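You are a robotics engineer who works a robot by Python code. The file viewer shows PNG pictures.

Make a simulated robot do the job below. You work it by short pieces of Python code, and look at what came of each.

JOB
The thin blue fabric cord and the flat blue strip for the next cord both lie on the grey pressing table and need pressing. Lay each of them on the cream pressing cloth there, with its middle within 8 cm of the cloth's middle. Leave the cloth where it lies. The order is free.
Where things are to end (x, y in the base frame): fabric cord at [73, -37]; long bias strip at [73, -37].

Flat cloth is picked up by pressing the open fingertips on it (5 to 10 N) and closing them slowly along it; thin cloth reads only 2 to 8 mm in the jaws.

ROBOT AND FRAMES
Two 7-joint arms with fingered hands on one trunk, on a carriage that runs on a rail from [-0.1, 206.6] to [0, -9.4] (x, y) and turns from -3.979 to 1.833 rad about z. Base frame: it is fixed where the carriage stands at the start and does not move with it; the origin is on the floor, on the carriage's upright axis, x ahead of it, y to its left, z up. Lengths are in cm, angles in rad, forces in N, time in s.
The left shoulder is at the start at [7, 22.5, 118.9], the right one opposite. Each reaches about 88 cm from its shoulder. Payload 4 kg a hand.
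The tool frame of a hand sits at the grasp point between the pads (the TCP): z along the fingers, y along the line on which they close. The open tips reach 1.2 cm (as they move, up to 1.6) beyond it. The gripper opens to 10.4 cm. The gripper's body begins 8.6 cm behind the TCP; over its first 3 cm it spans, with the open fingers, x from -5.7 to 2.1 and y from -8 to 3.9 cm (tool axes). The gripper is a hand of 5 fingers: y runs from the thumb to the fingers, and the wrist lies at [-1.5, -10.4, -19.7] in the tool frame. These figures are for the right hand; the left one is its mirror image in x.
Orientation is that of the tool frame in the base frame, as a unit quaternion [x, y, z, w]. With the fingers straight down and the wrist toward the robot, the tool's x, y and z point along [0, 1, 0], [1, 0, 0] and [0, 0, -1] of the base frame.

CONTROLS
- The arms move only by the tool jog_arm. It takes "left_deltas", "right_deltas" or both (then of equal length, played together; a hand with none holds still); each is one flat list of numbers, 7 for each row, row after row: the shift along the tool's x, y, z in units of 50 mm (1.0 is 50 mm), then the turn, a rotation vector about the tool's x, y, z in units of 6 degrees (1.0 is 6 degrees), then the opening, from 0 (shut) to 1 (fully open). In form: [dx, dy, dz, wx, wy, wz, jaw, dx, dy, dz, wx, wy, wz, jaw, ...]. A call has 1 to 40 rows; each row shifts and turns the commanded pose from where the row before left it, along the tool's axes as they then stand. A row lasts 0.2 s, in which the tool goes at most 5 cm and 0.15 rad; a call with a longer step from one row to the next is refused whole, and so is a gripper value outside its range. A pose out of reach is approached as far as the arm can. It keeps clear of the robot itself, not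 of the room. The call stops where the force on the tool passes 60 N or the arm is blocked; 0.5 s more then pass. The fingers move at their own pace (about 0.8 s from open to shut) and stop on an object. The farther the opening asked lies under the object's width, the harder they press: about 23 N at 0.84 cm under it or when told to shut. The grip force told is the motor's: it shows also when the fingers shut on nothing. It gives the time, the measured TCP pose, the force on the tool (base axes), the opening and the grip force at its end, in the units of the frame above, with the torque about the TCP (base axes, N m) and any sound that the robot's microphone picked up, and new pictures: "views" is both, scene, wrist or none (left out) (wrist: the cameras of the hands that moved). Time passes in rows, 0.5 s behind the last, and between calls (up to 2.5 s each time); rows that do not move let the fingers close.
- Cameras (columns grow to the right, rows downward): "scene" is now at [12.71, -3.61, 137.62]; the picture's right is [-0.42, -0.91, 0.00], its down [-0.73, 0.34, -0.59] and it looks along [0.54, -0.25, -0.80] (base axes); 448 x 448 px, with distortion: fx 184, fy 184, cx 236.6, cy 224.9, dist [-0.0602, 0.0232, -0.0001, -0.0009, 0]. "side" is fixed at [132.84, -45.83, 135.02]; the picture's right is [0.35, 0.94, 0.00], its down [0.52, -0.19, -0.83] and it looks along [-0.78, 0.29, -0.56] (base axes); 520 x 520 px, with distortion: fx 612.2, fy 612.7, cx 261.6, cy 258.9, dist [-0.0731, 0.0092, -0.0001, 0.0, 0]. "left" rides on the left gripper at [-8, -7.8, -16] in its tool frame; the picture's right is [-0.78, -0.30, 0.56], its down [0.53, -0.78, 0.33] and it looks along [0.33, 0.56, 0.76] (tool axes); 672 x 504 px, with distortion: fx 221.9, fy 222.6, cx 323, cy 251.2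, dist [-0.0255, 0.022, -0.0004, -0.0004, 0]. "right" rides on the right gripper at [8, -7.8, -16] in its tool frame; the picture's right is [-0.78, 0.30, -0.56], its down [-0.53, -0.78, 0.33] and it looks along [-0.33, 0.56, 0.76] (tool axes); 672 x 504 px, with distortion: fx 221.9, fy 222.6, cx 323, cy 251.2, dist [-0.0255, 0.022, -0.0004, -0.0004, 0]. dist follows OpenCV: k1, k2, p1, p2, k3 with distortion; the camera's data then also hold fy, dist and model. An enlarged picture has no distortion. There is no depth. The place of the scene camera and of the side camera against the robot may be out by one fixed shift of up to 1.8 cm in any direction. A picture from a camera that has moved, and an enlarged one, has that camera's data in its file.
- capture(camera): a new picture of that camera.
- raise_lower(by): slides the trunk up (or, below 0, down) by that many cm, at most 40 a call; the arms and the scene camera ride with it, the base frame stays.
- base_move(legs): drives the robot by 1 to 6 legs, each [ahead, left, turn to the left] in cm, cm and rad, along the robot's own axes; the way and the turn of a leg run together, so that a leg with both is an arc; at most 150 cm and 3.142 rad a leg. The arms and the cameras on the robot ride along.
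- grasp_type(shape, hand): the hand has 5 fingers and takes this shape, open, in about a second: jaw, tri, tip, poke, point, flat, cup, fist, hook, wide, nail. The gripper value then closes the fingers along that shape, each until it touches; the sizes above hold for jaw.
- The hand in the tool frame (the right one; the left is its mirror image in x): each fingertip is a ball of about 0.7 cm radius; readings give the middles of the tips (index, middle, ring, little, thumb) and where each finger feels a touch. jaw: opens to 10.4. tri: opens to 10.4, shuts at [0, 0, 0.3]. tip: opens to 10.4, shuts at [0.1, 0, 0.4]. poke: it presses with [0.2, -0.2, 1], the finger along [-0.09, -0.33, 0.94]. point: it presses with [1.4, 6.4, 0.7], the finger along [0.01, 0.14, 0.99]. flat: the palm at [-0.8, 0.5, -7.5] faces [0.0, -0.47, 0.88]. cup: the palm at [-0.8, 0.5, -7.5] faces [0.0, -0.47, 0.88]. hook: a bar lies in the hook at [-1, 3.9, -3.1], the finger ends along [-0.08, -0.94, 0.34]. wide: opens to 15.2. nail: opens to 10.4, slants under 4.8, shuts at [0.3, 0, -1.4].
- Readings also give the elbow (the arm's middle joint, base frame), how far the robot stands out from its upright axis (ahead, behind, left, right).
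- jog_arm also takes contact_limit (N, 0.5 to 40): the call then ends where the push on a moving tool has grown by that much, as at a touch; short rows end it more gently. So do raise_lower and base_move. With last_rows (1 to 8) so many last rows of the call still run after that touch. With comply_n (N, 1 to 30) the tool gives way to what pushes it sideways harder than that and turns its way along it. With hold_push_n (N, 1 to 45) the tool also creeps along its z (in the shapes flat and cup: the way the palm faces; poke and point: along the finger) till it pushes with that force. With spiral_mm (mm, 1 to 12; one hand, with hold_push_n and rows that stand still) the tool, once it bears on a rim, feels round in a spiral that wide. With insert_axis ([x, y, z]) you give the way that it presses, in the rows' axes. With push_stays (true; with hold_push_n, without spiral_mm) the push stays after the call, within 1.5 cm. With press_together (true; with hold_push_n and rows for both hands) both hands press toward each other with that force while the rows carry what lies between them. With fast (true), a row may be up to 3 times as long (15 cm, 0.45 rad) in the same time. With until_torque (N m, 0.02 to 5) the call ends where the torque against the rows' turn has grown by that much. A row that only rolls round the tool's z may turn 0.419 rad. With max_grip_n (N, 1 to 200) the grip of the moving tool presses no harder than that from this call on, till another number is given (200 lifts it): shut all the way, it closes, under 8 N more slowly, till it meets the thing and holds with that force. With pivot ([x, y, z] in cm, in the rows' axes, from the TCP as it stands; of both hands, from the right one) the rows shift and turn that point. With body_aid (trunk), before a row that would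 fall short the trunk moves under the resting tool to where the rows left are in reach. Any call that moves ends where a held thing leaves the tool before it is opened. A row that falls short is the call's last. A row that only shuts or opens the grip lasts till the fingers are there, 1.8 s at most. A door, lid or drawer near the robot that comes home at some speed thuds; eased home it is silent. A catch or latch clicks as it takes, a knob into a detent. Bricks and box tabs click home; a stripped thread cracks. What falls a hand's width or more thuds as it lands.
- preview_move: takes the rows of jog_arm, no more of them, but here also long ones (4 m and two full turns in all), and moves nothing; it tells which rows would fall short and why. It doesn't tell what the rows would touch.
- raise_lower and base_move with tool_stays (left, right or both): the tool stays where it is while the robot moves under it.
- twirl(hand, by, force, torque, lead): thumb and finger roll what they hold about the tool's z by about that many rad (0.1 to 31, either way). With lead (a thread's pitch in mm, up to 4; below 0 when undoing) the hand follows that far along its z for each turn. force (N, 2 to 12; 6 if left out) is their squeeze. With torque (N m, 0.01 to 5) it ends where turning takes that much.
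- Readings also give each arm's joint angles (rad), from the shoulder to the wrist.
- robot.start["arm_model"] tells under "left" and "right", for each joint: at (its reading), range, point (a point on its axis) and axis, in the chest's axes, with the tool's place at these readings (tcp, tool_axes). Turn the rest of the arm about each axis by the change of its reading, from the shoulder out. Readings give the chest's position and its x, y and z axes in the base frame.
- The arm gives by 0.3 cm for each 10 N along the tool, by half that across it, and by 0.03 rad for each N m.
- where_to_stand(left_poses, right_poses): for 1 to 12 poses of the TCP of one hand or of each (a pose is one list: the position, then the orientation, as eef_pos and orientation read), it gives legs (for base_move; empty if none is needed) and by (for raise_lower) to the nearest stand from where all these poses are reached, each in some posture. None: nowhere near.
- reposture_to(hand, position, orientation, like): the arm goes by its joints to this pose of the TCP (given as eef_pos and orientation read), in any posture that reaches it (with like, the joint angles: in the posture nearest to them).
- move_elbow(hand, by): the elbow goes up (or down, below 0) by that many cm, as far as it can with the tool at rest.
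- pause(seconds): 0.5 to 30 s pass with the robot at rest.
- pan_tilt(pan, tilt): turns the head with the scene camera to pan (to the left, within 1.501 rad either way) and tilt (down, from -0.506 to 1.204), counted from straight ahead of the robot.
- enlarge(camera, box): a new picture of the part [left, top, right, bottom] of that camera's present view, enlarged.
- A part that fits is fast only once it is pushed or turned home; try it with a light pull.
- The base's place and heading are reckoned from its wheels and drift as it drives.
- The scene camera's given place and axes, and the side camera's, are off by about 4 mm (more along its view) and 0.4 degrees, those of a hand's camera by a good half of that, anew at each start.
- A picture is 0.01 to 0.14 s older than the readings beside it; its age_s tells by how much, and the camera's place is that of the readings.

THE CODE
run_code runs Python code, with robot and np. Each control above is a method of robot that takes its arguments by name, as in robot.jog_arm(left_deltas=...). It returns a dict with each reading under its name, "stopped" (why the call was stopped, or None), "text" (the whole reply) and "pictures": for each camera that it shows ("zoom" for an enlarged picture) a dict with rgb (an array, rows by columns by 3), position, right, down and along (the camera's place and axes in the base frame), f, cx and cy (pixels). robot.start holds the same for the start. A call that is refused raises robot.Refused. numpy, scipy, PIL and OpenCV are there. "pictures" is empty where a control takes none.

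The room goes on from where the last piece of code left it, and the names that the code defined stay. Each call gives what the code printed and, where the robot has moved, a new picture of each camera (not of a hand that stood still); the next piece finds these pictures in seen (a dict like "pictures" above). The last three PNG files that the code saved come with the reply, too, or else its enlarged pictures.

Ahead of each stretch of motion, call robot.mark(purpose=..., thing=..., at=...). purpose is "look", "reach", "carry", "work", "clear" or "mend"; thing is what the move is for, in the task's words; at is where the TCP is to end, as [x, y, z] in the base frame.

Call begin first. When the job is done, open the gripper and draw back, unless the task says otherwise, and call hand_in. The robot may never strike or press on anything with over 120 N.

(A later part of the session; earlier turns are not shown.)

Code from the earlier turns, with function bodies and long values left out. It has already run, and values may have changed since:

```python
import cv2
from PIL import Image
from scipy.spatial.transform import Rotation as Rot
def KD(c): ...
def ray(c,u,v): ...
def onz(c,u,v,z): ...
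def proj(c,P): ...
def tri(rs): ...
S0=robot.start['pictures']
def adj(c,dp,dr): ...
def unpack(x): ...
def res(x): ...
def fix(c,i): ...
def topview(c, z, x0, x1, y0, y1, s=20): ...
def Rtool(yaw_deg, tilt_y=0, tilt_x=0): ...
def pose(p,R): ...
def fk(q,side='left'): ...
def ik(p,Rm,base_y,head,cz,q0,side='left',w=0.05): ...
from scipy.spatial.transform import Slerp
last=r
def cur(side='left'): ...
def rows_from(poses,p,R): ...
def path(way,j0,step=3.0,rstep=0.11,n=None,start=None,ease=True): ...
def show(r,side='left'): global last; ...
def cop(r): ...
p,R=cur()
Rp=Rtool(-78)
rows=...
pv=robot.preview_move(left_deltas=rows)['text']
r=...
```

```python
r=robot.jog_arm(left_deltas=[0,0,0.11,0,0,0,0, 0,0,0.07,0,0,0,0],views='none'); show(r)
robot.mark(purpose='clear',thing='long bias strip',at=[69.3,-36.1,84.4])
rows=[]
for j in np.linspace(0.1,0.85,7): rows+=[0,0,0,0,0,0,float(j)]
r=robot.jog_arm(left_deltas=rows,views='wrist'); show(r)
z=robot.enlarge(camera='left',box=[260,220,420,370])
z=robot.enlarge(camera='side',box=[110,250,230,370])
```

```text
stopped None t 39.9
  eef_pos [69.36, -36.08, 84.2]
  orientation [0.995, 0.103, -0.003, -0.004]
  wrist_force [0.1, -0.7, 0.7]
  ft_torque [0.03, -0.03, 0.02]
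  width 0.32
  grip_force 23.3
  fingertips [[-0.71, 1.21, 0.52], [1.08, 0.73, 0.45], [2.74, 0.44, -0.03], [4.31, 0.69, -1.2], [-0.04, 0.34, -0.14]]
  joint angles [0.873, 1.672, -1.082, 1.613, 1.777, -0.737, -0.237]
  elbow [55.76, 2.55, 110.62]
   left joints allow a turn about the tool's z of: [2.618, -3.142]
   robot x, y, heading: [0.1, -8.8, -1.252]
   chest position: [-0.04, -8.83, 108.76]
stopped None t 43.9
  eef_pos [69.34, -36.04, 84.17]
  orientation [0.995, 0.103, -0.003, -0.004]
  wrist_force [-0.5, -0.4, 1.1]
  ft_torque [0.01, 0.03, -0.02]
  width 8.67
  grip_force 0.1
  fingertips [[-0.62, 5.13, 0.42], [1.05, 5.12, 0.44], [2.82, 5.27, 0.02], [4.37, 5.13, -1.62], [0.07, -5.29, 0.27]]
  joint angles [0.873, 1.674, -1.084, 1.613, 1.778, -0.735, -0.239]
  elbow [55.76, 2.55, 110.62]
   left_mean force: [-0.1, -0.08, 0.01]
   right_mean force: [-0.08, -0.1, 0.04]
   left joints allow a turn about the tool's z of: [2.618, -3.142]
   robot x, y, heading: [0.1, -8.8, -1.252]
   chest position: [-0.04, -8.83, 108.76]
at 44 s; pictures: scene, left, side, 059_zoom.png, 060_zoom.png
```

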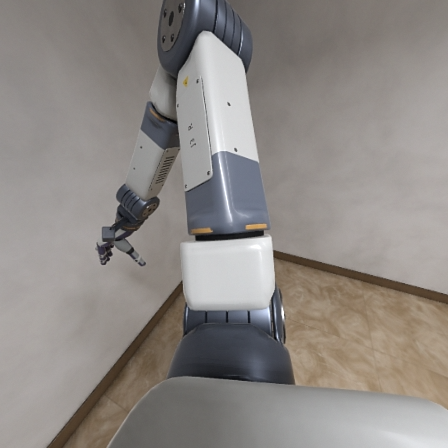

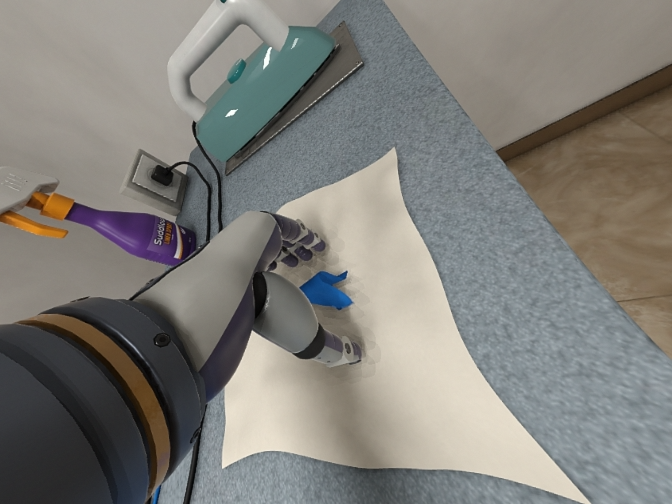

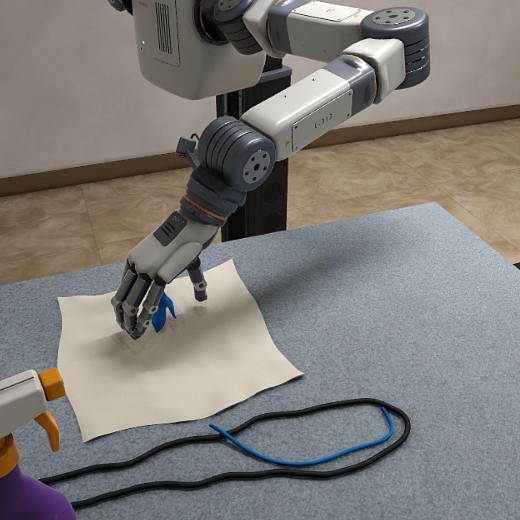

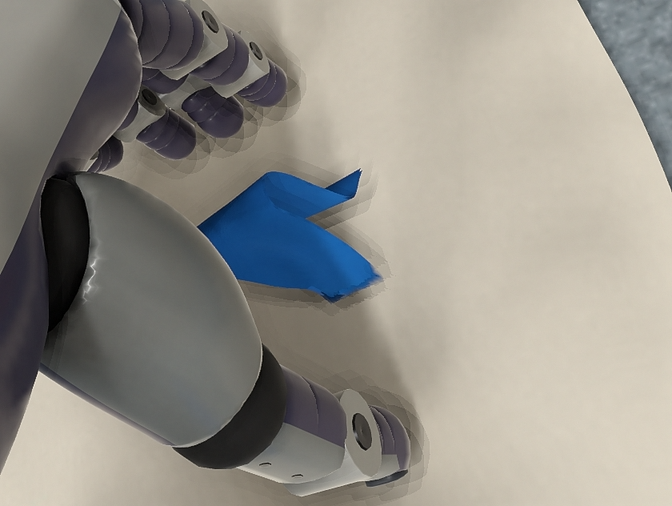

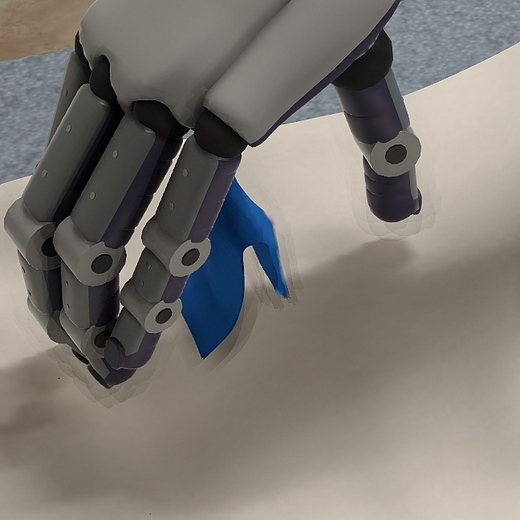

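```python
ZA=robot.enlarge(camera='left',box=[290,255,370,320])['pictures']['zoom']
ZB=robot.enlarge(camera='side',box=[135,280,195,340])['pictures']['zoom']
print(fix(ZB,2)['position'])
```

```text
[132.53 -45.87 133.59]
at 44 s; pictures: 062_zoom.png, 063_zoom.png
```

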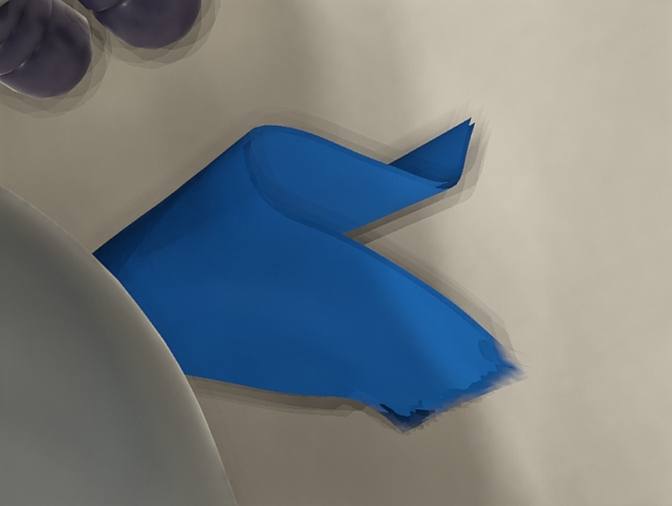

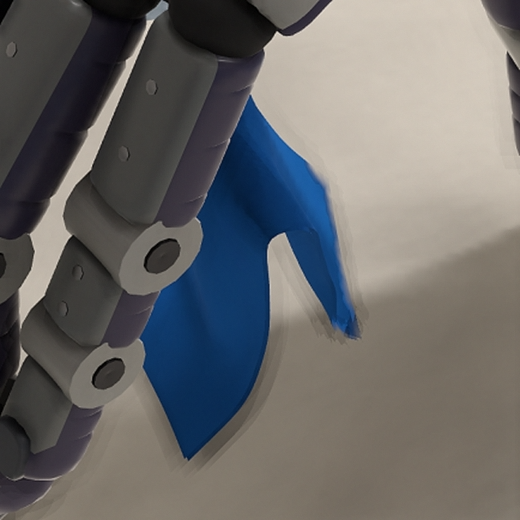

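```python
B=fix(ZB,2)
print('near leg +x corner',tri([ray(ZA,405,430),ray(B,352,337)]))
for nm,c,u,v in [('near -x',ZA,522,372),('near +x',ZA,405,430),('far -x',ZA,472,120),('far knee -x',ZA,452,186),('far +x',B,187,460),('near +x side',B,352,337)]:
    print(nm,onz(c,u,v,82.2))
for z in (84,85,86,87): print(z,'apex -x',onz(ZA,255,130,z),'apex +x',onz(B,275,237,z), 'apex -x (side)',onz(B,245,90,z))
print(tri([ray(ZA,255,130),ray(B,245,90)]))
Image.fromarray(topview(seen['left'],82.1,55,92,-55,-18,20)).save('a.png')
```

```text
near leg +x corner (array([ 69.66, -34.91,  81.73]), [0.04418515828124904, 0.04418515828124117])
near -x [ 67.82 -35.02  82.2 ]
near +x [ 69.42 -34.75  82.2 ]
far -x [ 67.81 -38.14  82.2 ]
far knee -x [ 68.24 -37.42  82.2 ]
far +x [ 72.16 -38.02  82.2 ]
near +x side [ 70.22 -35.05  82.2 ]
84 apex -x [ 69.79 -38.2   84.  ] apex +x [ 69.69 -35.97  84.  ] apex -x (side) [ 65.9  -35.58  84.  ]
85 apex -x [ 69.18 -37.7   85.  ] apex +x [ 70.96 -36.17  85.  ] apex -x (side) [ 67.24 -35.79  85.  ]
86 apex -x [ 68.57 -37.2   86.  ] apex +x [ 72.22 -36.37  86.  ] apex -x (side) [ 68.58 -36.    86.  ]
87 apex -x [ 67.96 -36.71  87.  ] apex +x [ 73.49 -36.57  87.  ] apex -x (side) [ 69.93 -36.2   87.  ]
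(array([ 68.52, -36.52,  86.23]), [0.5529431740150194, 0.5529431740150159])
at 44 s; pictures: a.png
```

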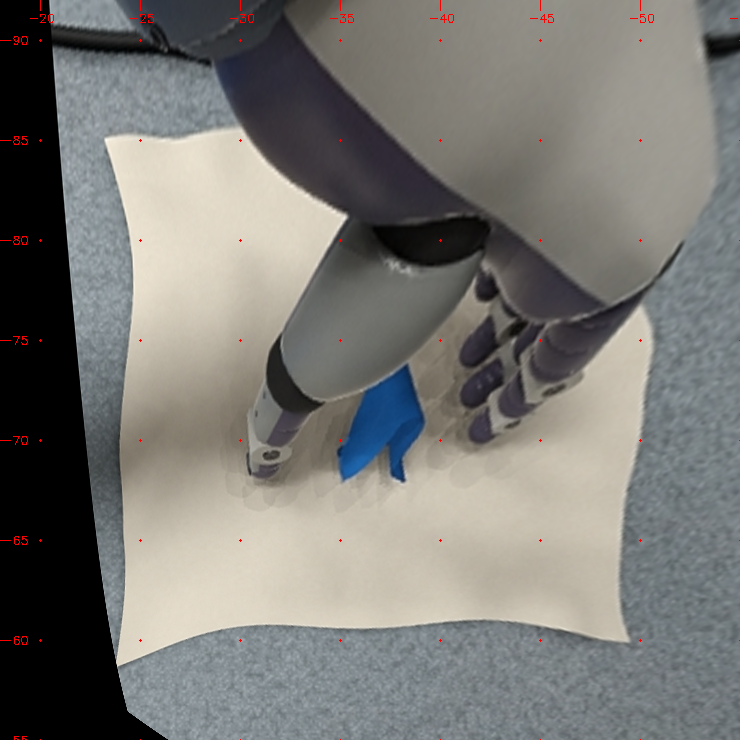

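```python
robot.mark(purpose='mend',thing='long bias strip',at=[65.4,-41.5,84.0])
th=np.array(last['left_fingertips'][4])
def by_thumb(t,R): return np.array(t,float)-R.apply(th)
Rl=Rtool(-90,42)
w=[(by_thumb([66.2,-31.3,84.3],Rtool(-82,14)),Rtool(-82,14),0.85),(by_thumb([65.2,-33.5,84.2],Rtool(-87,30)),Rtool(-87,30),0.85),(by_thumb([65.6,-36.3,83.8],Rl),Rl,0.85)]
rows=path(w,0.85,step=1.6,rstep=0.1)
pv=robot.preview_move(left_deltas=rows)['text'];print(len(rows)//7,pv,w[-1][0])
if pv.startswith('every'):
    r=robot.jog_arm(left_deltas=rows,views='wrist'); show(r)
    p,R=cur(); print('thumb',p+R.apply(r['left_fingertips'][4]))
    ZA=robot.enlarge(camera='left',box=[270,290,400,400])['pictures']['zoom']
    ZB=robot.enlarge(camera='side',box=[125,270,205,350])['pictures']['zoom']
```

```text
10 every row is in reach
left fingertips at the last pose, as now bent (base frame): [[65.2, -46.8, 83.3], [66.5, -46.8, 84.5], [67.5, -46.9, 85.9], [67.5, -46.8, 88.1], [65.6, -36.5, 83.8]] [ 65.37 -41.59  83.95]
stopped None t 46.3
  eef_pos [65.46, -41.84, 84.01]
  orientation [0.932, 0.001, 0.362, 0.002]
  wrist_force [-0.2, 0.6, -0.2]
  ft_torque [0.0, -0.02, 0.01]
  width 8.72
  grip_force 0.0
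  fingertips [[-0.62, 5.13, 0.42], [1.05, 5.12, 0.44], [2.82, 5.27, 0.02], [4.37, 5.13, -1.62], [0.07, -5.29, 0.27]]
  joint angles [0.794, 1.541, -1.075, 2.023, 0.471, -0.892, 0.38]
  elbow [56.51, -0.19, 107.55]
   left joints allow a turn about the tool's z of: [3.665, -4.363]
   robot x, y, heading: [0.1, -8.8, -1.252]
   chest position: [-0.04, -8.84, 108.76]
thumb [ 65.69 -36.55  83.83]
at 46 s; pictures: scene, left, side, 066_zoom.png, 067_zoom.png
```

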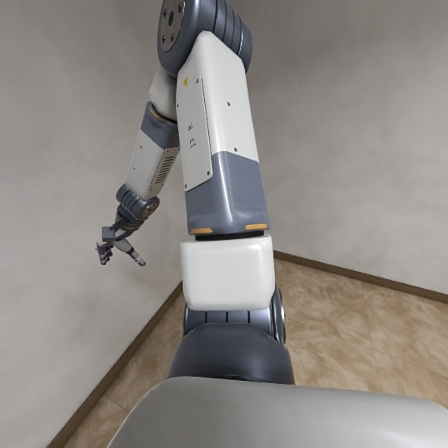

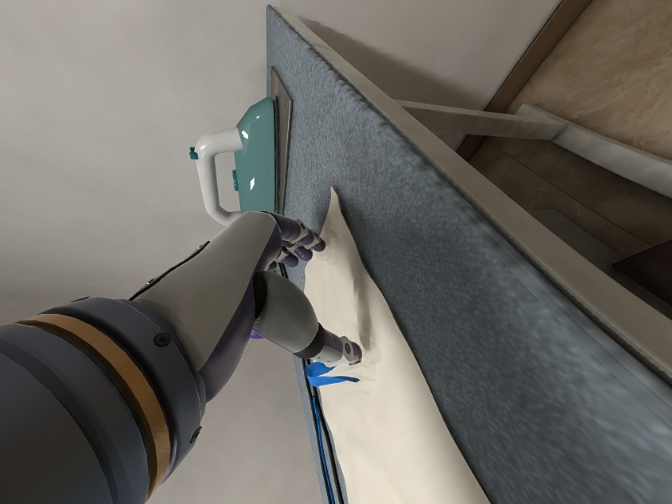

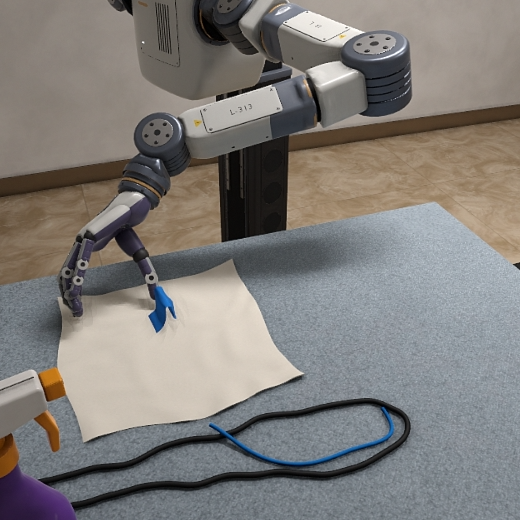

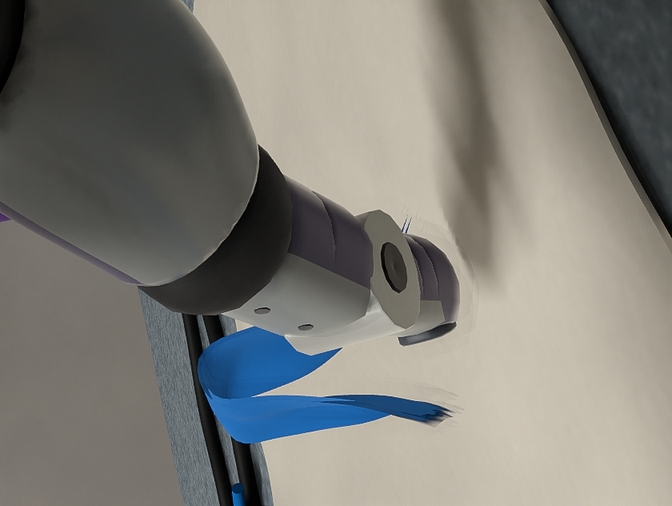

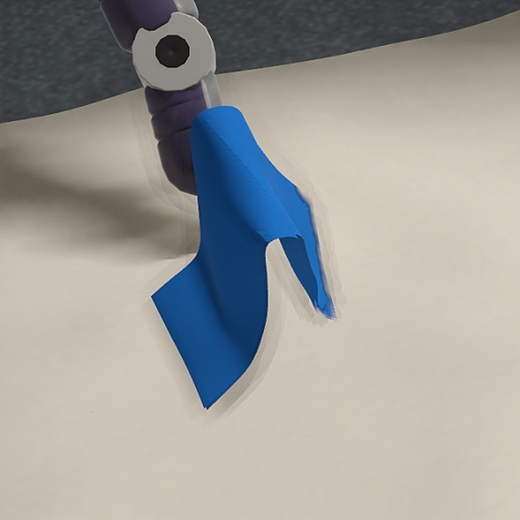

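```python
for uv in [(228,176),(365,68)]: print('iron rest',onz(dict(ZB0:=S0['left']),*uv,82) if False else '')
c=seen['left']; print('iron rest',onz(c,284,212,82.3),onz(c,292,100,82.3))
robot.mark(purpose='mend',thing='long bias strip',at=[69.2,-49,85])
Rm=Rot.from_euler('x',-9,degrees=True)*Rtool(-90,42)
w=[(by_thumb([66.8,-36.2,83.4],Rm),Rm,0.85),(by_thumb([69.1,-36.15,83.2],Rm),Rm,0.85)]
rows=path(w,0.85,step=1.0,rstep=0.08)
r=robot.jog_arm(left_deltas=rows,views='wrist',contact_limit=4); show(r)
p,R=cur(); print('thumb',p+R.apply(r['left_fingertips'][4]))
ZA=robot.enlarge(camera='left',box=[270,290,400,400])['pictures']['zoom']
ZB=robot.enlarge(camera='side',box=[125,270,205,350])['pictures']['zoom']
```

```text
iron rest 
iron rest 
iron rest [ 77.26 -65.12  82.3 ] [ 58.98 -66.04  82.3 ]
stopped None t 48.2
  eef_pos [68.68, -41.12, 84.15]
  orientation [0.932, 0.028, 0.354, 0.07]
  wrist_force [0.2, 0.2, 0.0]
  ft_torque [-0.03, 0.01, 0.0]
  width 8.72
  grip_force 0.0
  fingertips [[-0.62, 5.13, 0.42], [1.05, 5.12, 0.44], [2.82, 5.27, 0.02], [4.37, 5.13, -1.62], [0.07, -5.29, 0.27]]
  joint angles [0.747, 1.623, -1.114, 1.957, 0.302, -0.656, 0.614]
  elbow [56.28, 1.38, 109.27]
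   left joints allow a turn about the tool's z of: [3.491, -1.92]
   robot x, y, heading: [0.1, -8.8, -1.252]
   chest position: [-0.03, -8.83, 108.76]
thumb [ 68.9  -35.91  83.2 ]
at 48 s; pictures: scene, left, side, 070_zoom.png, 071_zoom.png
```

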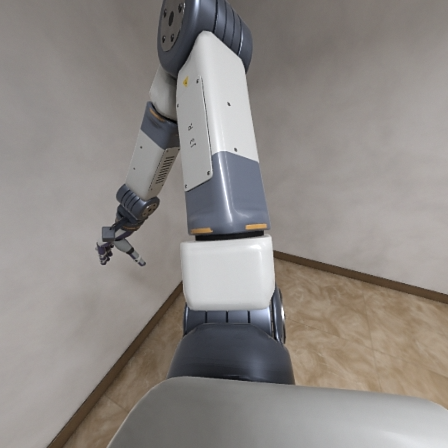

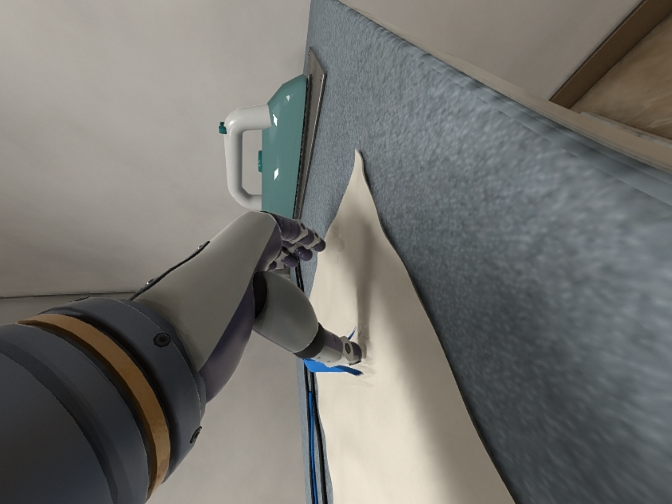

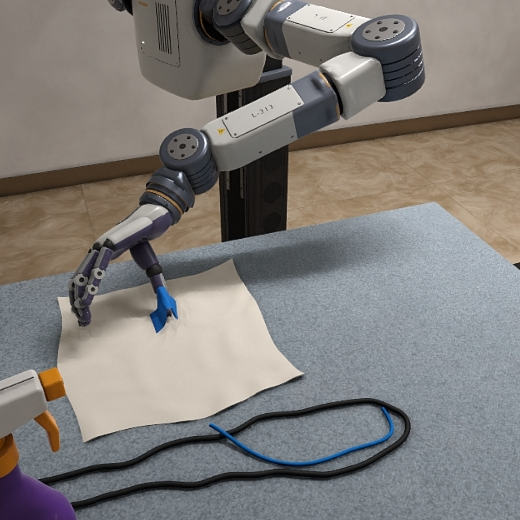

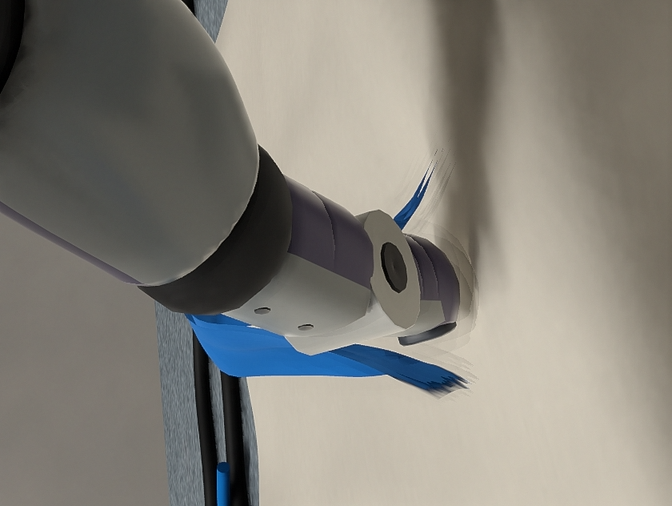

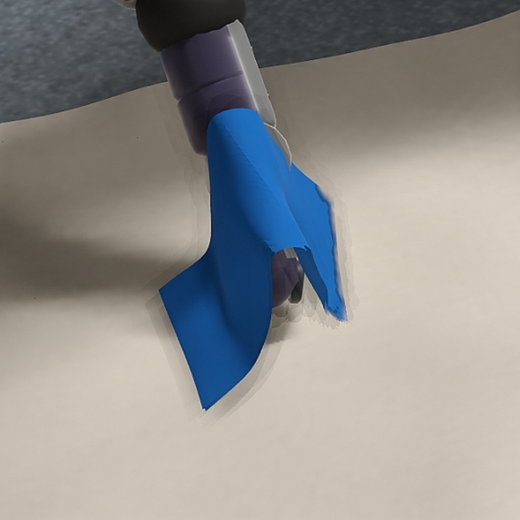

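```python
p,R=cur()
rows=path([(p+[0.6,-5.0,-0.1],R,0.85)],0.85,step=0.8)
r=robot.jog_arm(left_deltas=rows,views='wrist',contact_limit=4); show(r)
p,R=cur(); print('thumb',p+R.apply(r['left_fingertips'][4]))
ZA=robot.enlarge(camera='left',box=[270,300,410,430])['pictures']['zoom']
ZB=robot.enlarge(camera='side',box=[100,265,200,365])['pictures']['zoom']
```

```text
stopped None t 50.9
  eef_pos [69.44, -46.19, 84.07]
  orientation [0.932, 0.028, 0.354, 0.07]
  wrist_force [0.4, 0.0, -0.9]
  ft_torque [0.03, -0.01, 0.01]
  width 8.72
  grip_force 0.1
  fingertips [[-0.62, 5.13, 0.42], [1.05, 5.12, 0.44], [2.82, 5.27, 0.02], [4.37, 5.13, -1.62], [0.07, -5.29, 0.27]]
  joint angles [0.796, 1.459, -1.058, 1.831, 0.394, -0.716, 0.443]
  elbow [57.06, -2.49, 105.8]
   left joints allow a turn about the tool's z of: [3.491, -4.189]
   robot x, y, heading: [0.1, -8.8, -1.252]
   chest position: [-0.04, -8.84, 108.76]
thumb [ 69.66 -40.98  83.12]
at 51 s; pictures: scene, left, side, 074_zoom.png, 075_zoom.png
```

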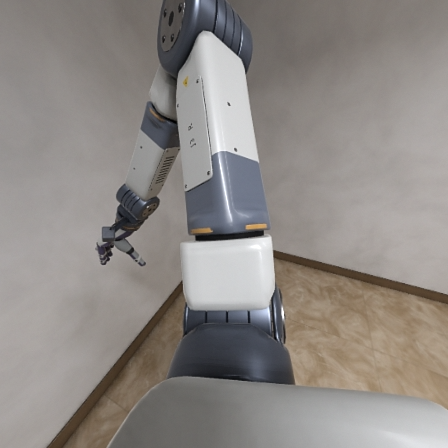

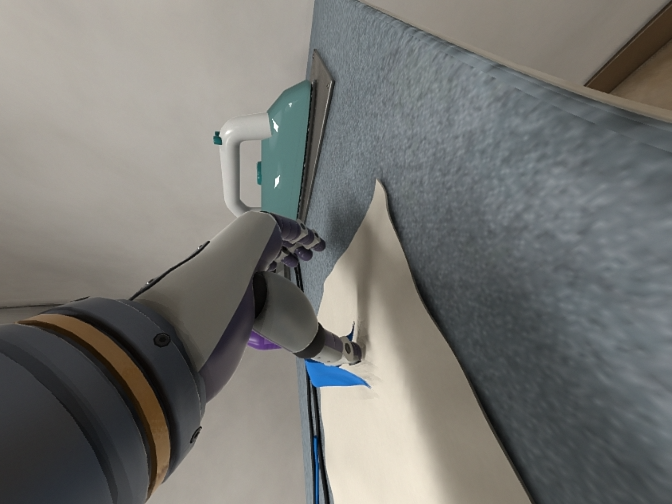

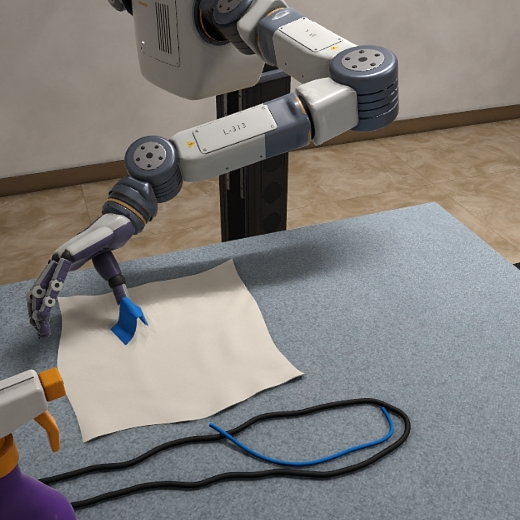

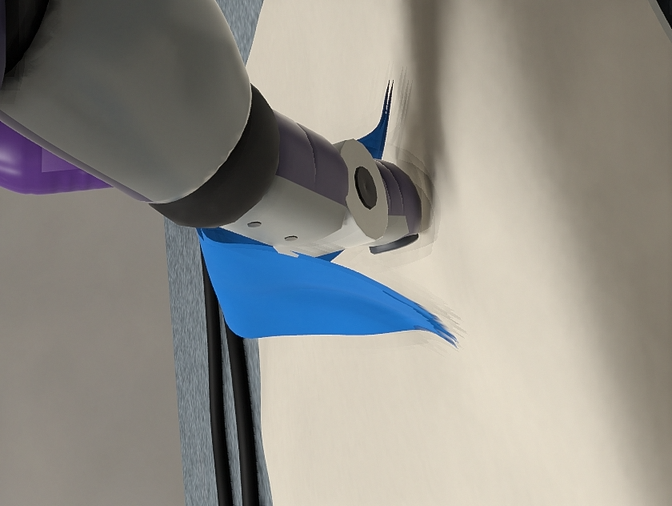

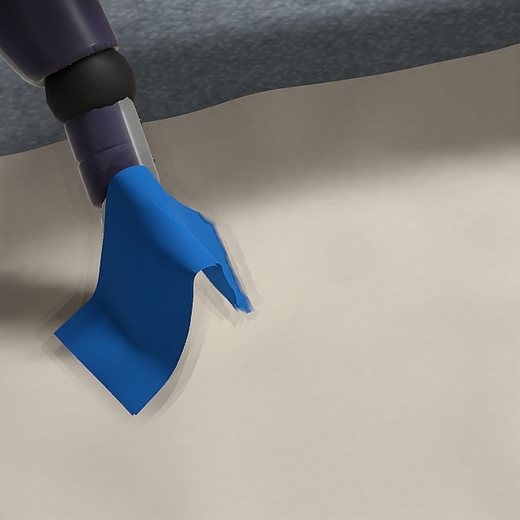

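```python
B=fix(ZB,2)
def al(c,u,v,xs):
    o,d=ray(c,u,v); return [o+d*(x-o[0])/d[0] for x in xs]
print('flap -x corner',tri([ray(ZA,390,82),ray(B,55,335)]))
print('near -x corner',tri([ray(ZA,457,346),ray(B,207,215)]))
print('near +x corner',tri([ray(ZA,457,346),ray(B,250,312)]))
print('ridge -x',tri([ray(ZA,200,230),ray(B,130,168)]))
print('ridge +x',tri([ray(ZA,238,335),ray(B,218,265)]))
for nm,u,v in [('flap -x',55,335),('flap +x',135,415),('knee -x',92,300),('knee +x',172,375),('near +x',250,312),('near -x',207,215)]: print(nm,onz(B,u,v,82.0),onz(B,u,v,82.4))
p,R=cur(); tips=p+R.apply(np.array(last['left_fingertips'])); print(tips)
full=robot.enlarge(camera='side',box=[20,240,200,370])['pictures']['zoom']
im=full['rgb'].copy()
for u in proj(fix(full,2),tips): cv2.circle(im,(int(u[0]),int(u[1])),3,(255,0,0),-1)
Image.fromarray(im).save('a.png')
```

```text
flap -x corner (array([ 69.34, -43.49,  82.13]), [0.007747969783191705, 0.007747969783209571])
near -x corner (array([ 67.06, -38.83,  83.05]), [0.3099613497268154, 0.30996134972682476])
near +x corner (array([ 69.82, -38.72,  81.86]), [0.00586183747721801, 0.005861837477219061])
ridge -x (array([ 69.02, -41.  ,  86.49]), [0.02022278323368045, 0.020222783233652897])
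ridge +x (array([ 72.1 , -39.62,  85.4 ]), [0.04286996135535497, 0.042869961355358276])
flap -x [ 69.17 -43.49  82.  ] [ 69.66 -43.51  82.4 ]
flap +x [ 72.84 -42.12  82.  ] [ 73.3  -42.15  82.4 ]
knee -x [ 68.13 -42.4   82.  ] [ 68.63 -42.43  82.4 ]
knee +x [ 71.7  -41.01  82.  ] [ 72.17 -41.05  82.4 ]
near +x [ 69.99 -38.73  82.  ] [ 70.47 -38.78  82.4 ]
near -x [ 65.69 -39.    82.  ] [ 66.21 -39.06  82.4 ]
[[ 69.27 -51.37  84.12]
 [ 70.53 -51.19  85.2 ]
 [ 71.58 -51.12  86.7 ]
 [ 71.65 -50.64  88.91]
 [ 69.66 -40.98  83.12]]
at 51 s; pictures: a.png
```

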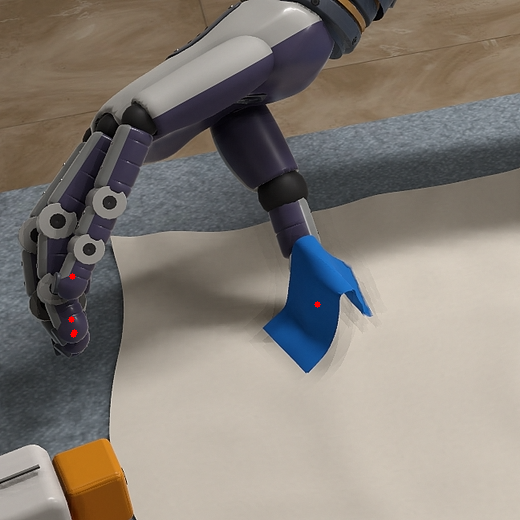

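```python
def idx(j): return np.array([-0.62,0.72+5.2*j,0.39])
def thb(j): return np.array([0.02,-0.82-5.25*j,0.28])
robot.mark(purpose='mend',thing='long bias strip',at=[70.2,-41.6,83.4])
p,R=cur(); t0=p+R.apply(thb(0.85))
R1=Rot.from_rotvec(np.radians(-1)*np.array([0.96,0.28,0]))*Rtool(-74,42)
I1=np.array([70.45,-42.85,83.45]); p1=I1-R1.apply(idx(0.11)); t1=p1+R1.apply(thb(0.11)); print(t0,t1)
sl=Slerp([0,1],Rot.concatenate([R,R1])); poses=[]
n=10
for k in range(1,n+1):
    u=k/n; Rk=sl(u); j=0.85+(0.11-0.85)*u; t=t0+(t1-t0)*min(1,u*1.6)
    poses.append((t-Rk.apply(thb(j)),Rk,j))
rows=rows_from(poses,p,R)
pv=robot.preview_move(left_deltas=rows)['text'];print(pv)
r=robot.jog_arm(left_deltas=rows,views='wrist'); show(r)
def tipsW():
    p,R=cur(); return p+R.apply(np.array(last['left_fingertips']))
print(tipsW())
ZA=robot.enlarge(camera='left',box=[270,230,410,360])['pictures']['zoom']
ZB=robot.enlarge(camera='side',box=[85,265,185,365])['pictures']['zoom']
```

```text
[ 69.63 -41.    83.08] [ 70.09 -40.15  83.91]
every row is in reach
left fingertips at the last pose, as now bent (base frame): [[71.4, -46.5, 83.5], [72.7, -46.1, 84.7], [73.6, -45.9, 86.1], [73.6, -45.8, 88.3], [69.0, -36.5, 83.8]]
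stopped None t 53.4
  eef_pos [70.23, -41.64, 84.06]
  orientation [0.924, 0.134, 0.356, -0.039]
  wrist_force [0.8, 0.6, 0.7]
  ft_torque [0.03, 0.02, -0.01]
  width 1.6
  grip_force 3.5
  fingertips [[-0.59, 1.11, 0.27], [1.05, 1.42, 0.28], [2.74, 1.4, -0.01], [4.3, 1.64, -1.15], [-0.1, -1.35, 0.26]]
  joint angles [0.82, 1.438, -1.035, 1.876, 0.459, -1.086, 0.473]
  elbow [56.91, -3.06, 105.16]
   left joints allow a turn about the tool's z of: [3.491, -1.571]
   robot x, y, heading: [0.1, -8.8, -1.252]
   chest position: [-0.04, -8.84, 108.76]
[[ 70.29 -42.79  83.49]
 [ 71.55 -42.73  84.59]
 [ 72.56 -42.38  85.93]
 [ 72.99 -42.46  87.83]
 [ 69.96 -40.32  83.77]]
at 54 s; pictures: scene, left, side, 080_zoom.png, 081_zoom.png
```

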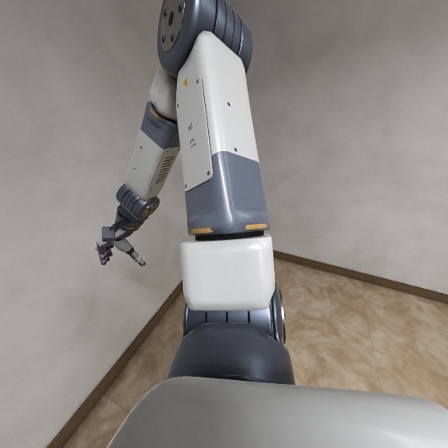

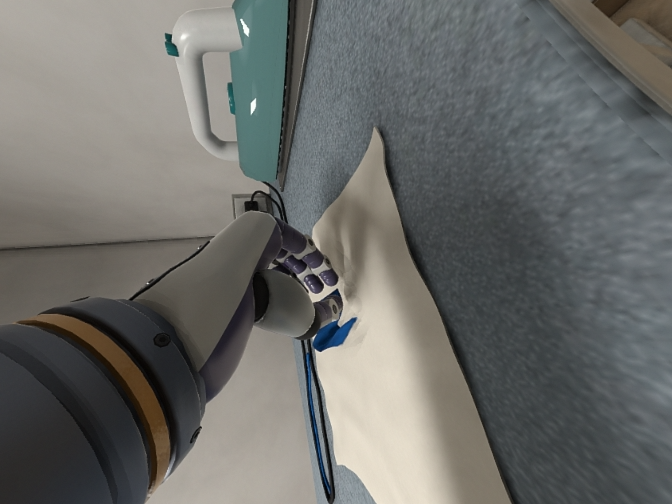

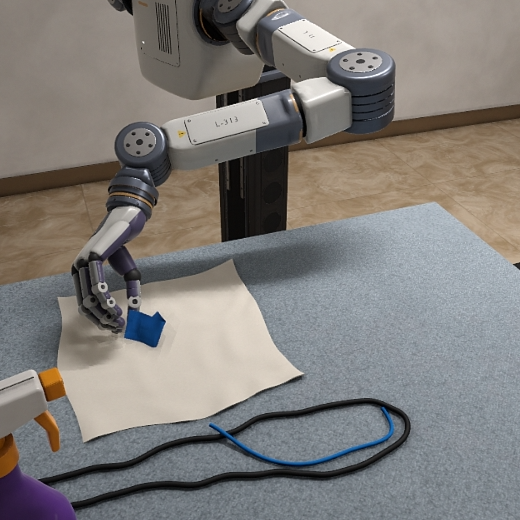

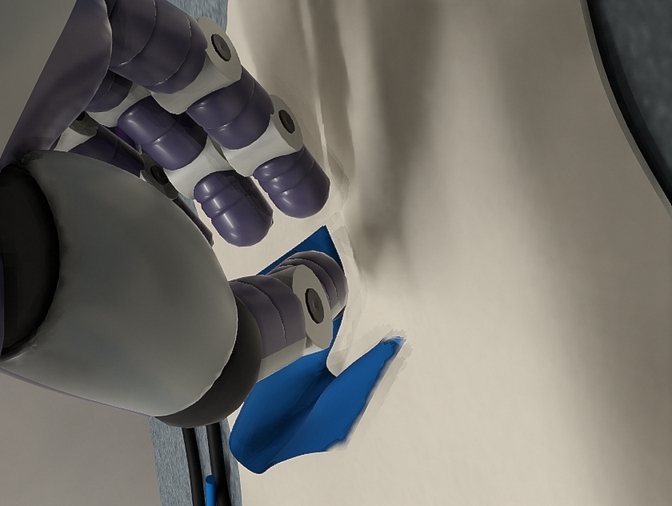

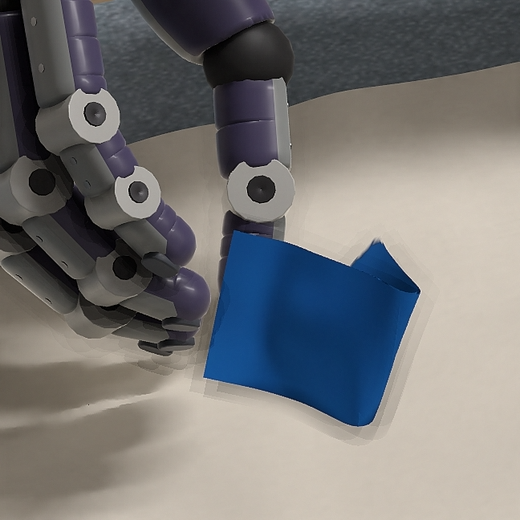

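```python
B=fix(ZB,2)
for nm,a,b in [('A end bottom',(327,226),(205,378)),('ridge top',(260,473),(419,292)),('ridge top2',(230,440),(405,293)),('ridge bottom',(333,372),(370,424)),('B end top',(347,443),(377,240))]:
    print(nm,tri([ray(ZA,*a),ray(B,*b)]))
print('B end bottom',onz(ZA,403,340,82.0),onz(ZA,403,340,82.3))
for z in (84.5,85,85.5,86): print('A end top',onz(B,233,231,z), proj(ZA,onz(B,233,231,z)))
s0=S0['side']['rgb'];s1=seen['side']['rgb']
Image.fromarray(np.hstack([s0[230:460,30:330],s1[230:460,30:330]])).resize((1500,575),Image.BICUBIC).save('a.png')
z=robot.enlarge(camera='left',box=[280,110,440,330])
Image.fromarray(z['pictures']['zoom']['rgb']).save('z2.png')
```

```text
A end bottom (array([ 71.78, -42.05,  82.28]), [0.04812915300079987, 0.048129153000797134])
ridge top (array([ 73.31, -36.85,  84.72]), [0.03624508476342014, 0.036245084763424446])
ridge top2 (array([ 73.85, -37.48,  85.19]), [0.17441228909574877, 0.17441228909576562])
ridge bottom (array([ 74.47, -38.63,  81.97]), [0.026273834928215327, 0.026273834928225274])
B end top (array([ 69.77, -37.24,  83.75]), [0.01211759612235355, 0.01211759612236284])
B end bottom [ 69.72 -38.94  82.  ] [ 69.08 -38.92  82.3 ]
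A end top [ 69.12 -40.67  84.5 ] [[285.78 274.35]]
A end top [ 69.77 -40.72  85.  ] [[254.35 281.43]]
A end top [ 70.42 -40.78  85.5 ] [[224.34 288.18]]
A end top [ 71.06 -40.83  86.  ] [[195.67 294.64]]
at 54 s; pictures: a.png, z2.png
```

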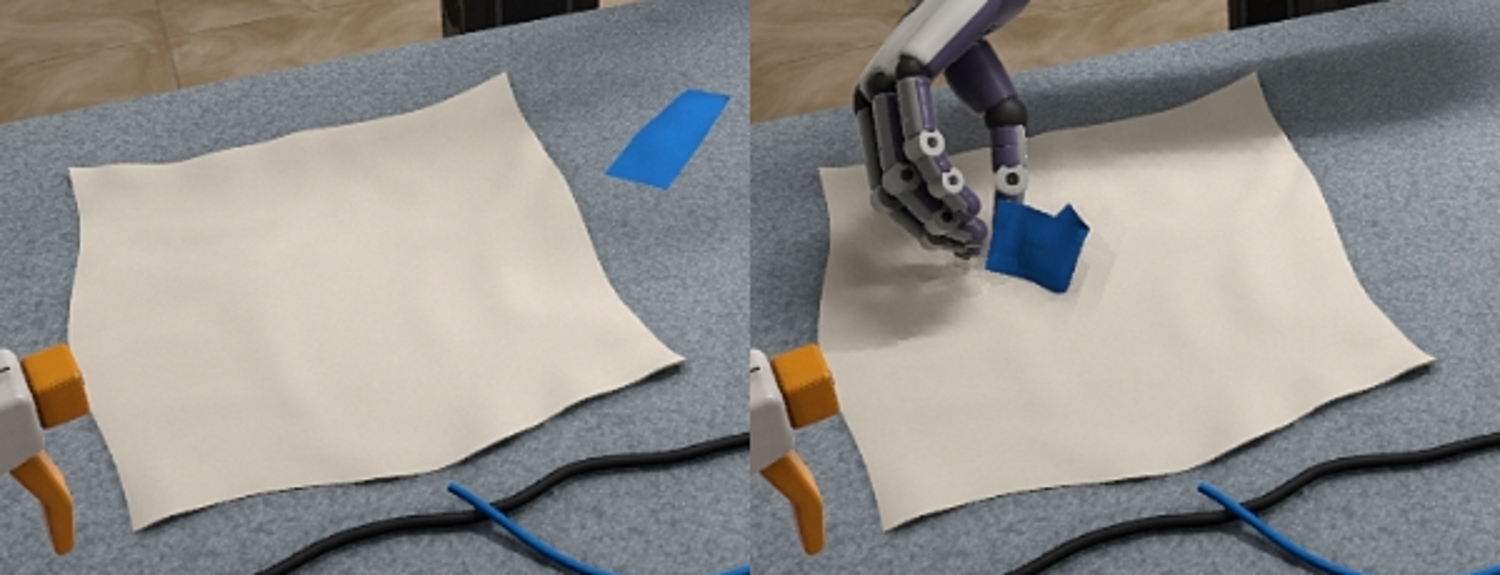

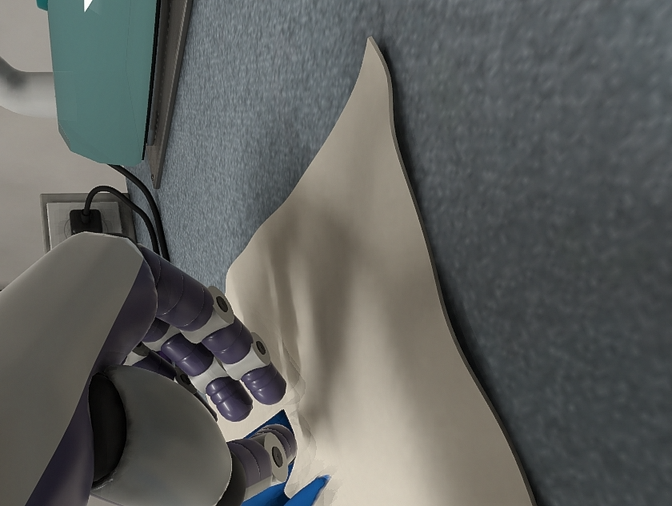

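```python
robot.mark(purpose='mend',thing='long bias strip',at=[69.5,-39.5,89])
p,R=cur()
w=[(p+[-2.0,-0.4,0],R,0.14),(p+[-4.2,-0.6,0.6],Rtool(-72,36),0.18),([66.5,-41,88],Rtool(-68,16),0.3),([69.3,-39.5,89.3],Rtool(-64,0),0.4)]
rows=path(w,0.12,step=1.4,rstep=0.1)
pv=robot.preview_move(left_deltas=rows)['text'];print(len(rows)//7,pv)
r=robot.jog_arm(left_deltas=rows,views='wrist'); show(r)
ZA=robot.enlarge(camera='left',box=[300,240,420,340])['pictures']['zoom']
ZB=robot.enlarge(camera='side',box=[105,280,185,360])['pictures']['zoom']
```

```text
12 every row is in reach
left fingertips at the last pose, as now bent (base frame): [[69.2, -40.6, 89.0], [70.8, -40.1, 88.9], [72.3, -39.4, 89.3], [73.8, -39.0, 90.5], [68.7, -38.3, 89.1]]
stopped None t 56.4
  eef_pos [69.26, -39.4, 89.3]
  orientation [0.975, 0.224, -0.001, -0.002]
  wrist_force [0.1, 0.3, -0.1]
  ft_torque [-0.02, 0.01, 0.0]
  width 4.04
  grip_force 0.1
  fingertips [[-0.64, 2.84, 0.38], [1.07, 2.82, 0.32], [2.79, 2.79, 0.1], [4.31, 3.02, -1.24], [0.1, -2.86, 0.37]]
  joint angles [0.888, 1.606, -0.899, 1.667, 1.443, -0.93, 0.25]
  elbow [56.33, 1.22, 109.82]
   left joints allow a turn about the tool's z of: [1.92, -3.142]
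   robot x, y, heading: [0.1, -8.8, -1.252]
   chest position: [-0.03, -8.81, 108.76]
at 56 s; pictures: scene, left, side, 086_zoom.png, 087_zoom.png
```

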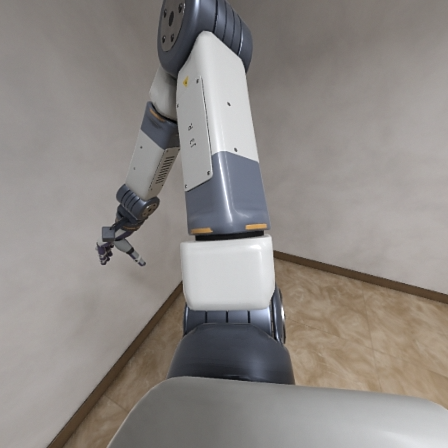

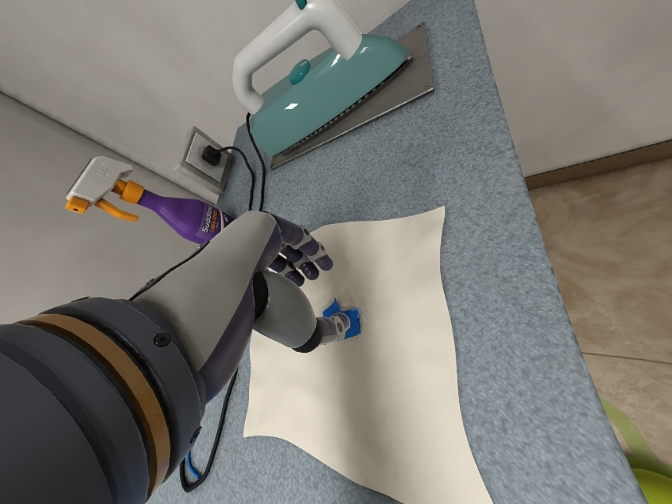

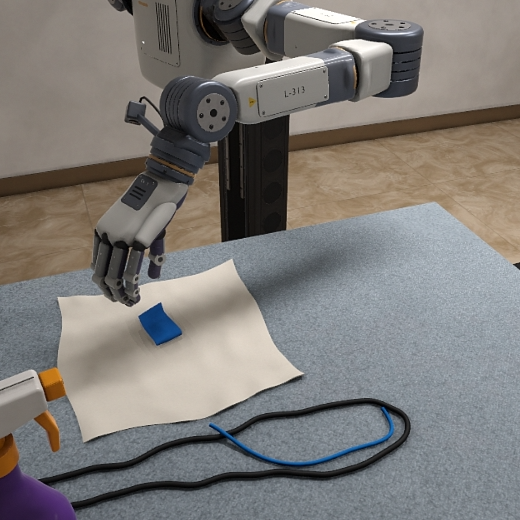

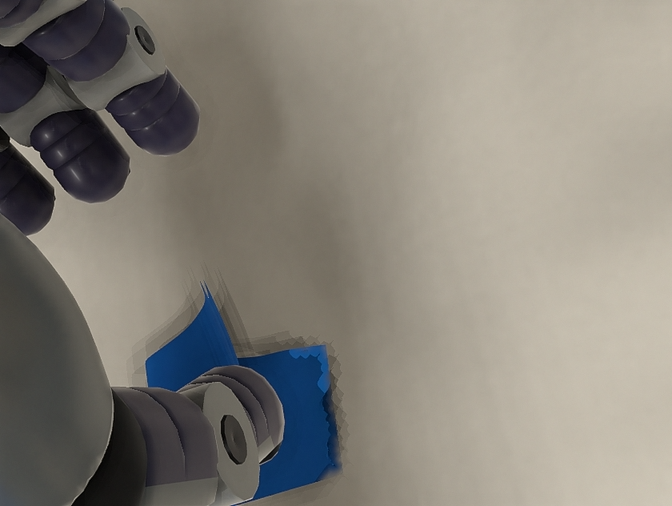

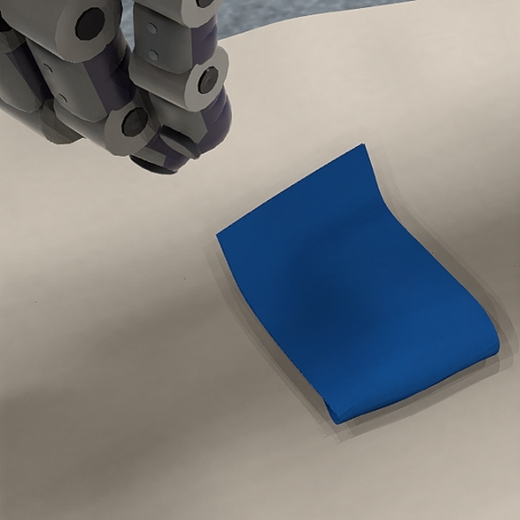

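```python
B=fix(ZB,2)
print('A end -y corner',tri([ray(ZA,205,285),ray(B,217,235)]))
for z in (84,84.5,85,85.5,86): print(z,'A end +y corner',onz(B,363,144,z),proj(ZA,onz(B,363,144,z)))
for z in (82.1,82.6): print('ridge',onz(B,335,420,z),onz(B,497,352,z),'B end',onz(ZA,325,347,z),onz(ZA,340,472,z),'B edge',onz(ZA,238,358,z),onz(ZA,245,503,z))
for z in (83,83.5,84): print('A -y edge',onz(ZA,147,360,z),proj(B,onz(ZA,147,360,z)))
ZA2=robot.enlarge(camera='left',box=[305,280,385,350])['pictures']['zoom']
```

```text
A end -y corner (array([ 71.25, -39.84,  84.81]), [0.07306335401125956, 0.07306335401124223])
84 A end +y corner [ 68.34 -36.46  84.  ] [[346.93 459.4 ]]
84.5 A end +y corner [ 68.98 -36.55  84.5 ] [[305.14 450.94]]
85 A end +y corner [ 69.63 -36.65  85.  ] [[263.37 442.48]]
85.5 A end +y corner [ 70.28 -36.74  85.5 ] [[221.6  434.02]]
86 A end +y corner [ 70.92 -36.84  86.  ] [[179.85 425.56]]
ridge [ 74.24 -38.49  82.1 ] [ 73.38 -35.05  82.1 ] B end [ 69.75 -38.83  82.1 ] [ 69.36 -36.26  82.1 ] B edge [ 71.93 -38.58  82.1 ] [ 71.61 -35.5   82.1 ]
ridge [ 74.8  -38.56  82.6 ] [ 73.95 -35.16  82.6 ] B end [ 69.51 -38.76  82.6 ] [ 69.13 -36.25  82.6 ] B edge [ 71.65 -38.52  82.6 ] [ 71.33 -35.5   82.6 ]
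A -y edge [ 73.85 -38.42  83.  ] [[329.54 371.79]]
A -y edge [ 73.51 -38.36  83.5 ] [[326.29 340.51]]
A -y edge [ 73.17 -38.3   84.  ] [[323.04 309.23]]
at 56 s; pictures: 089_zoom.png
```

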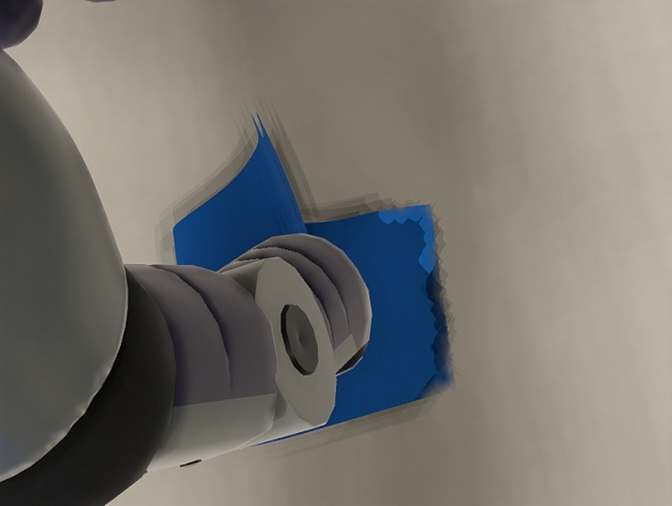

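```python
robot.mark(purpose='mend',thing='long bias strip',at=[67.2,-38.5,83.9])
r=robot.grasp_type(shape='tip',hand='left'); show(r)
p,R=cur()
Rm=Rtool(-82,42,-9)
thc=np.array([0.0,-0.85,0.3])
tA=np.array([67.3,-37.8,83.9])
w=[([67.0,-39.2,87.5],Rtool(-74,22,-4),0.35),(tA-Rm.apply(thc),Rm,0.02)]
rows=path(w,0.9,step=1.5,rstep=0.11)
pv=robot.preview_move(left_deltas=rows)['text'];print(len(rows)//7,pv)
print('camera',w[-1][0]+Rm.apply([-8,-7.8,-16]),'wrist',w[-1][0]+Rm.apply([1.5,-10.4,-19.7]))
```

```text
stopped None t 57.3
  eef_pos [69.22, -39.41, 89.27]
  orientation [0.974, 0.225, -0.001, -0.001]
  wrist_force [0.2, -0.2, 0.4]
  ft_torque [0.02, 0.03, 0.01]
  width 9.06
  grip_force 0.0
  fingertips [[-0.08, 5.7, 0.25], [0.92, -0.46, -4.46], [2.44, -0.9, -4.98], [3.62, -0.93, -5.56], [0.06, -5.85, 0.25]]
  joint angles [0.887, 1.606, -0.899, 1.669, 1.442, -0.93, 0.253]
  elbow [56.11, 1.23, 109.5]
   robot x, y, heading: [0.1, -8.8, -1.252]
   chest position: [-0.04, -8.82, 108.76]
10 every row is in reach
left fingertips at the last pose, as now bent (base frame): [[67.4, -44.4, 84.7], [64.7, -37.8, 88.2], [65.5, -37.2, 89.6], [65.9, -37.0, 90.8], [67.1, -32.7, 83.5]]
camera [ 50.16 -30.7   89.7 ] wrist [ 54.56 -26.91  98.47]
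at 58 s; pictures: scene, left, side
```

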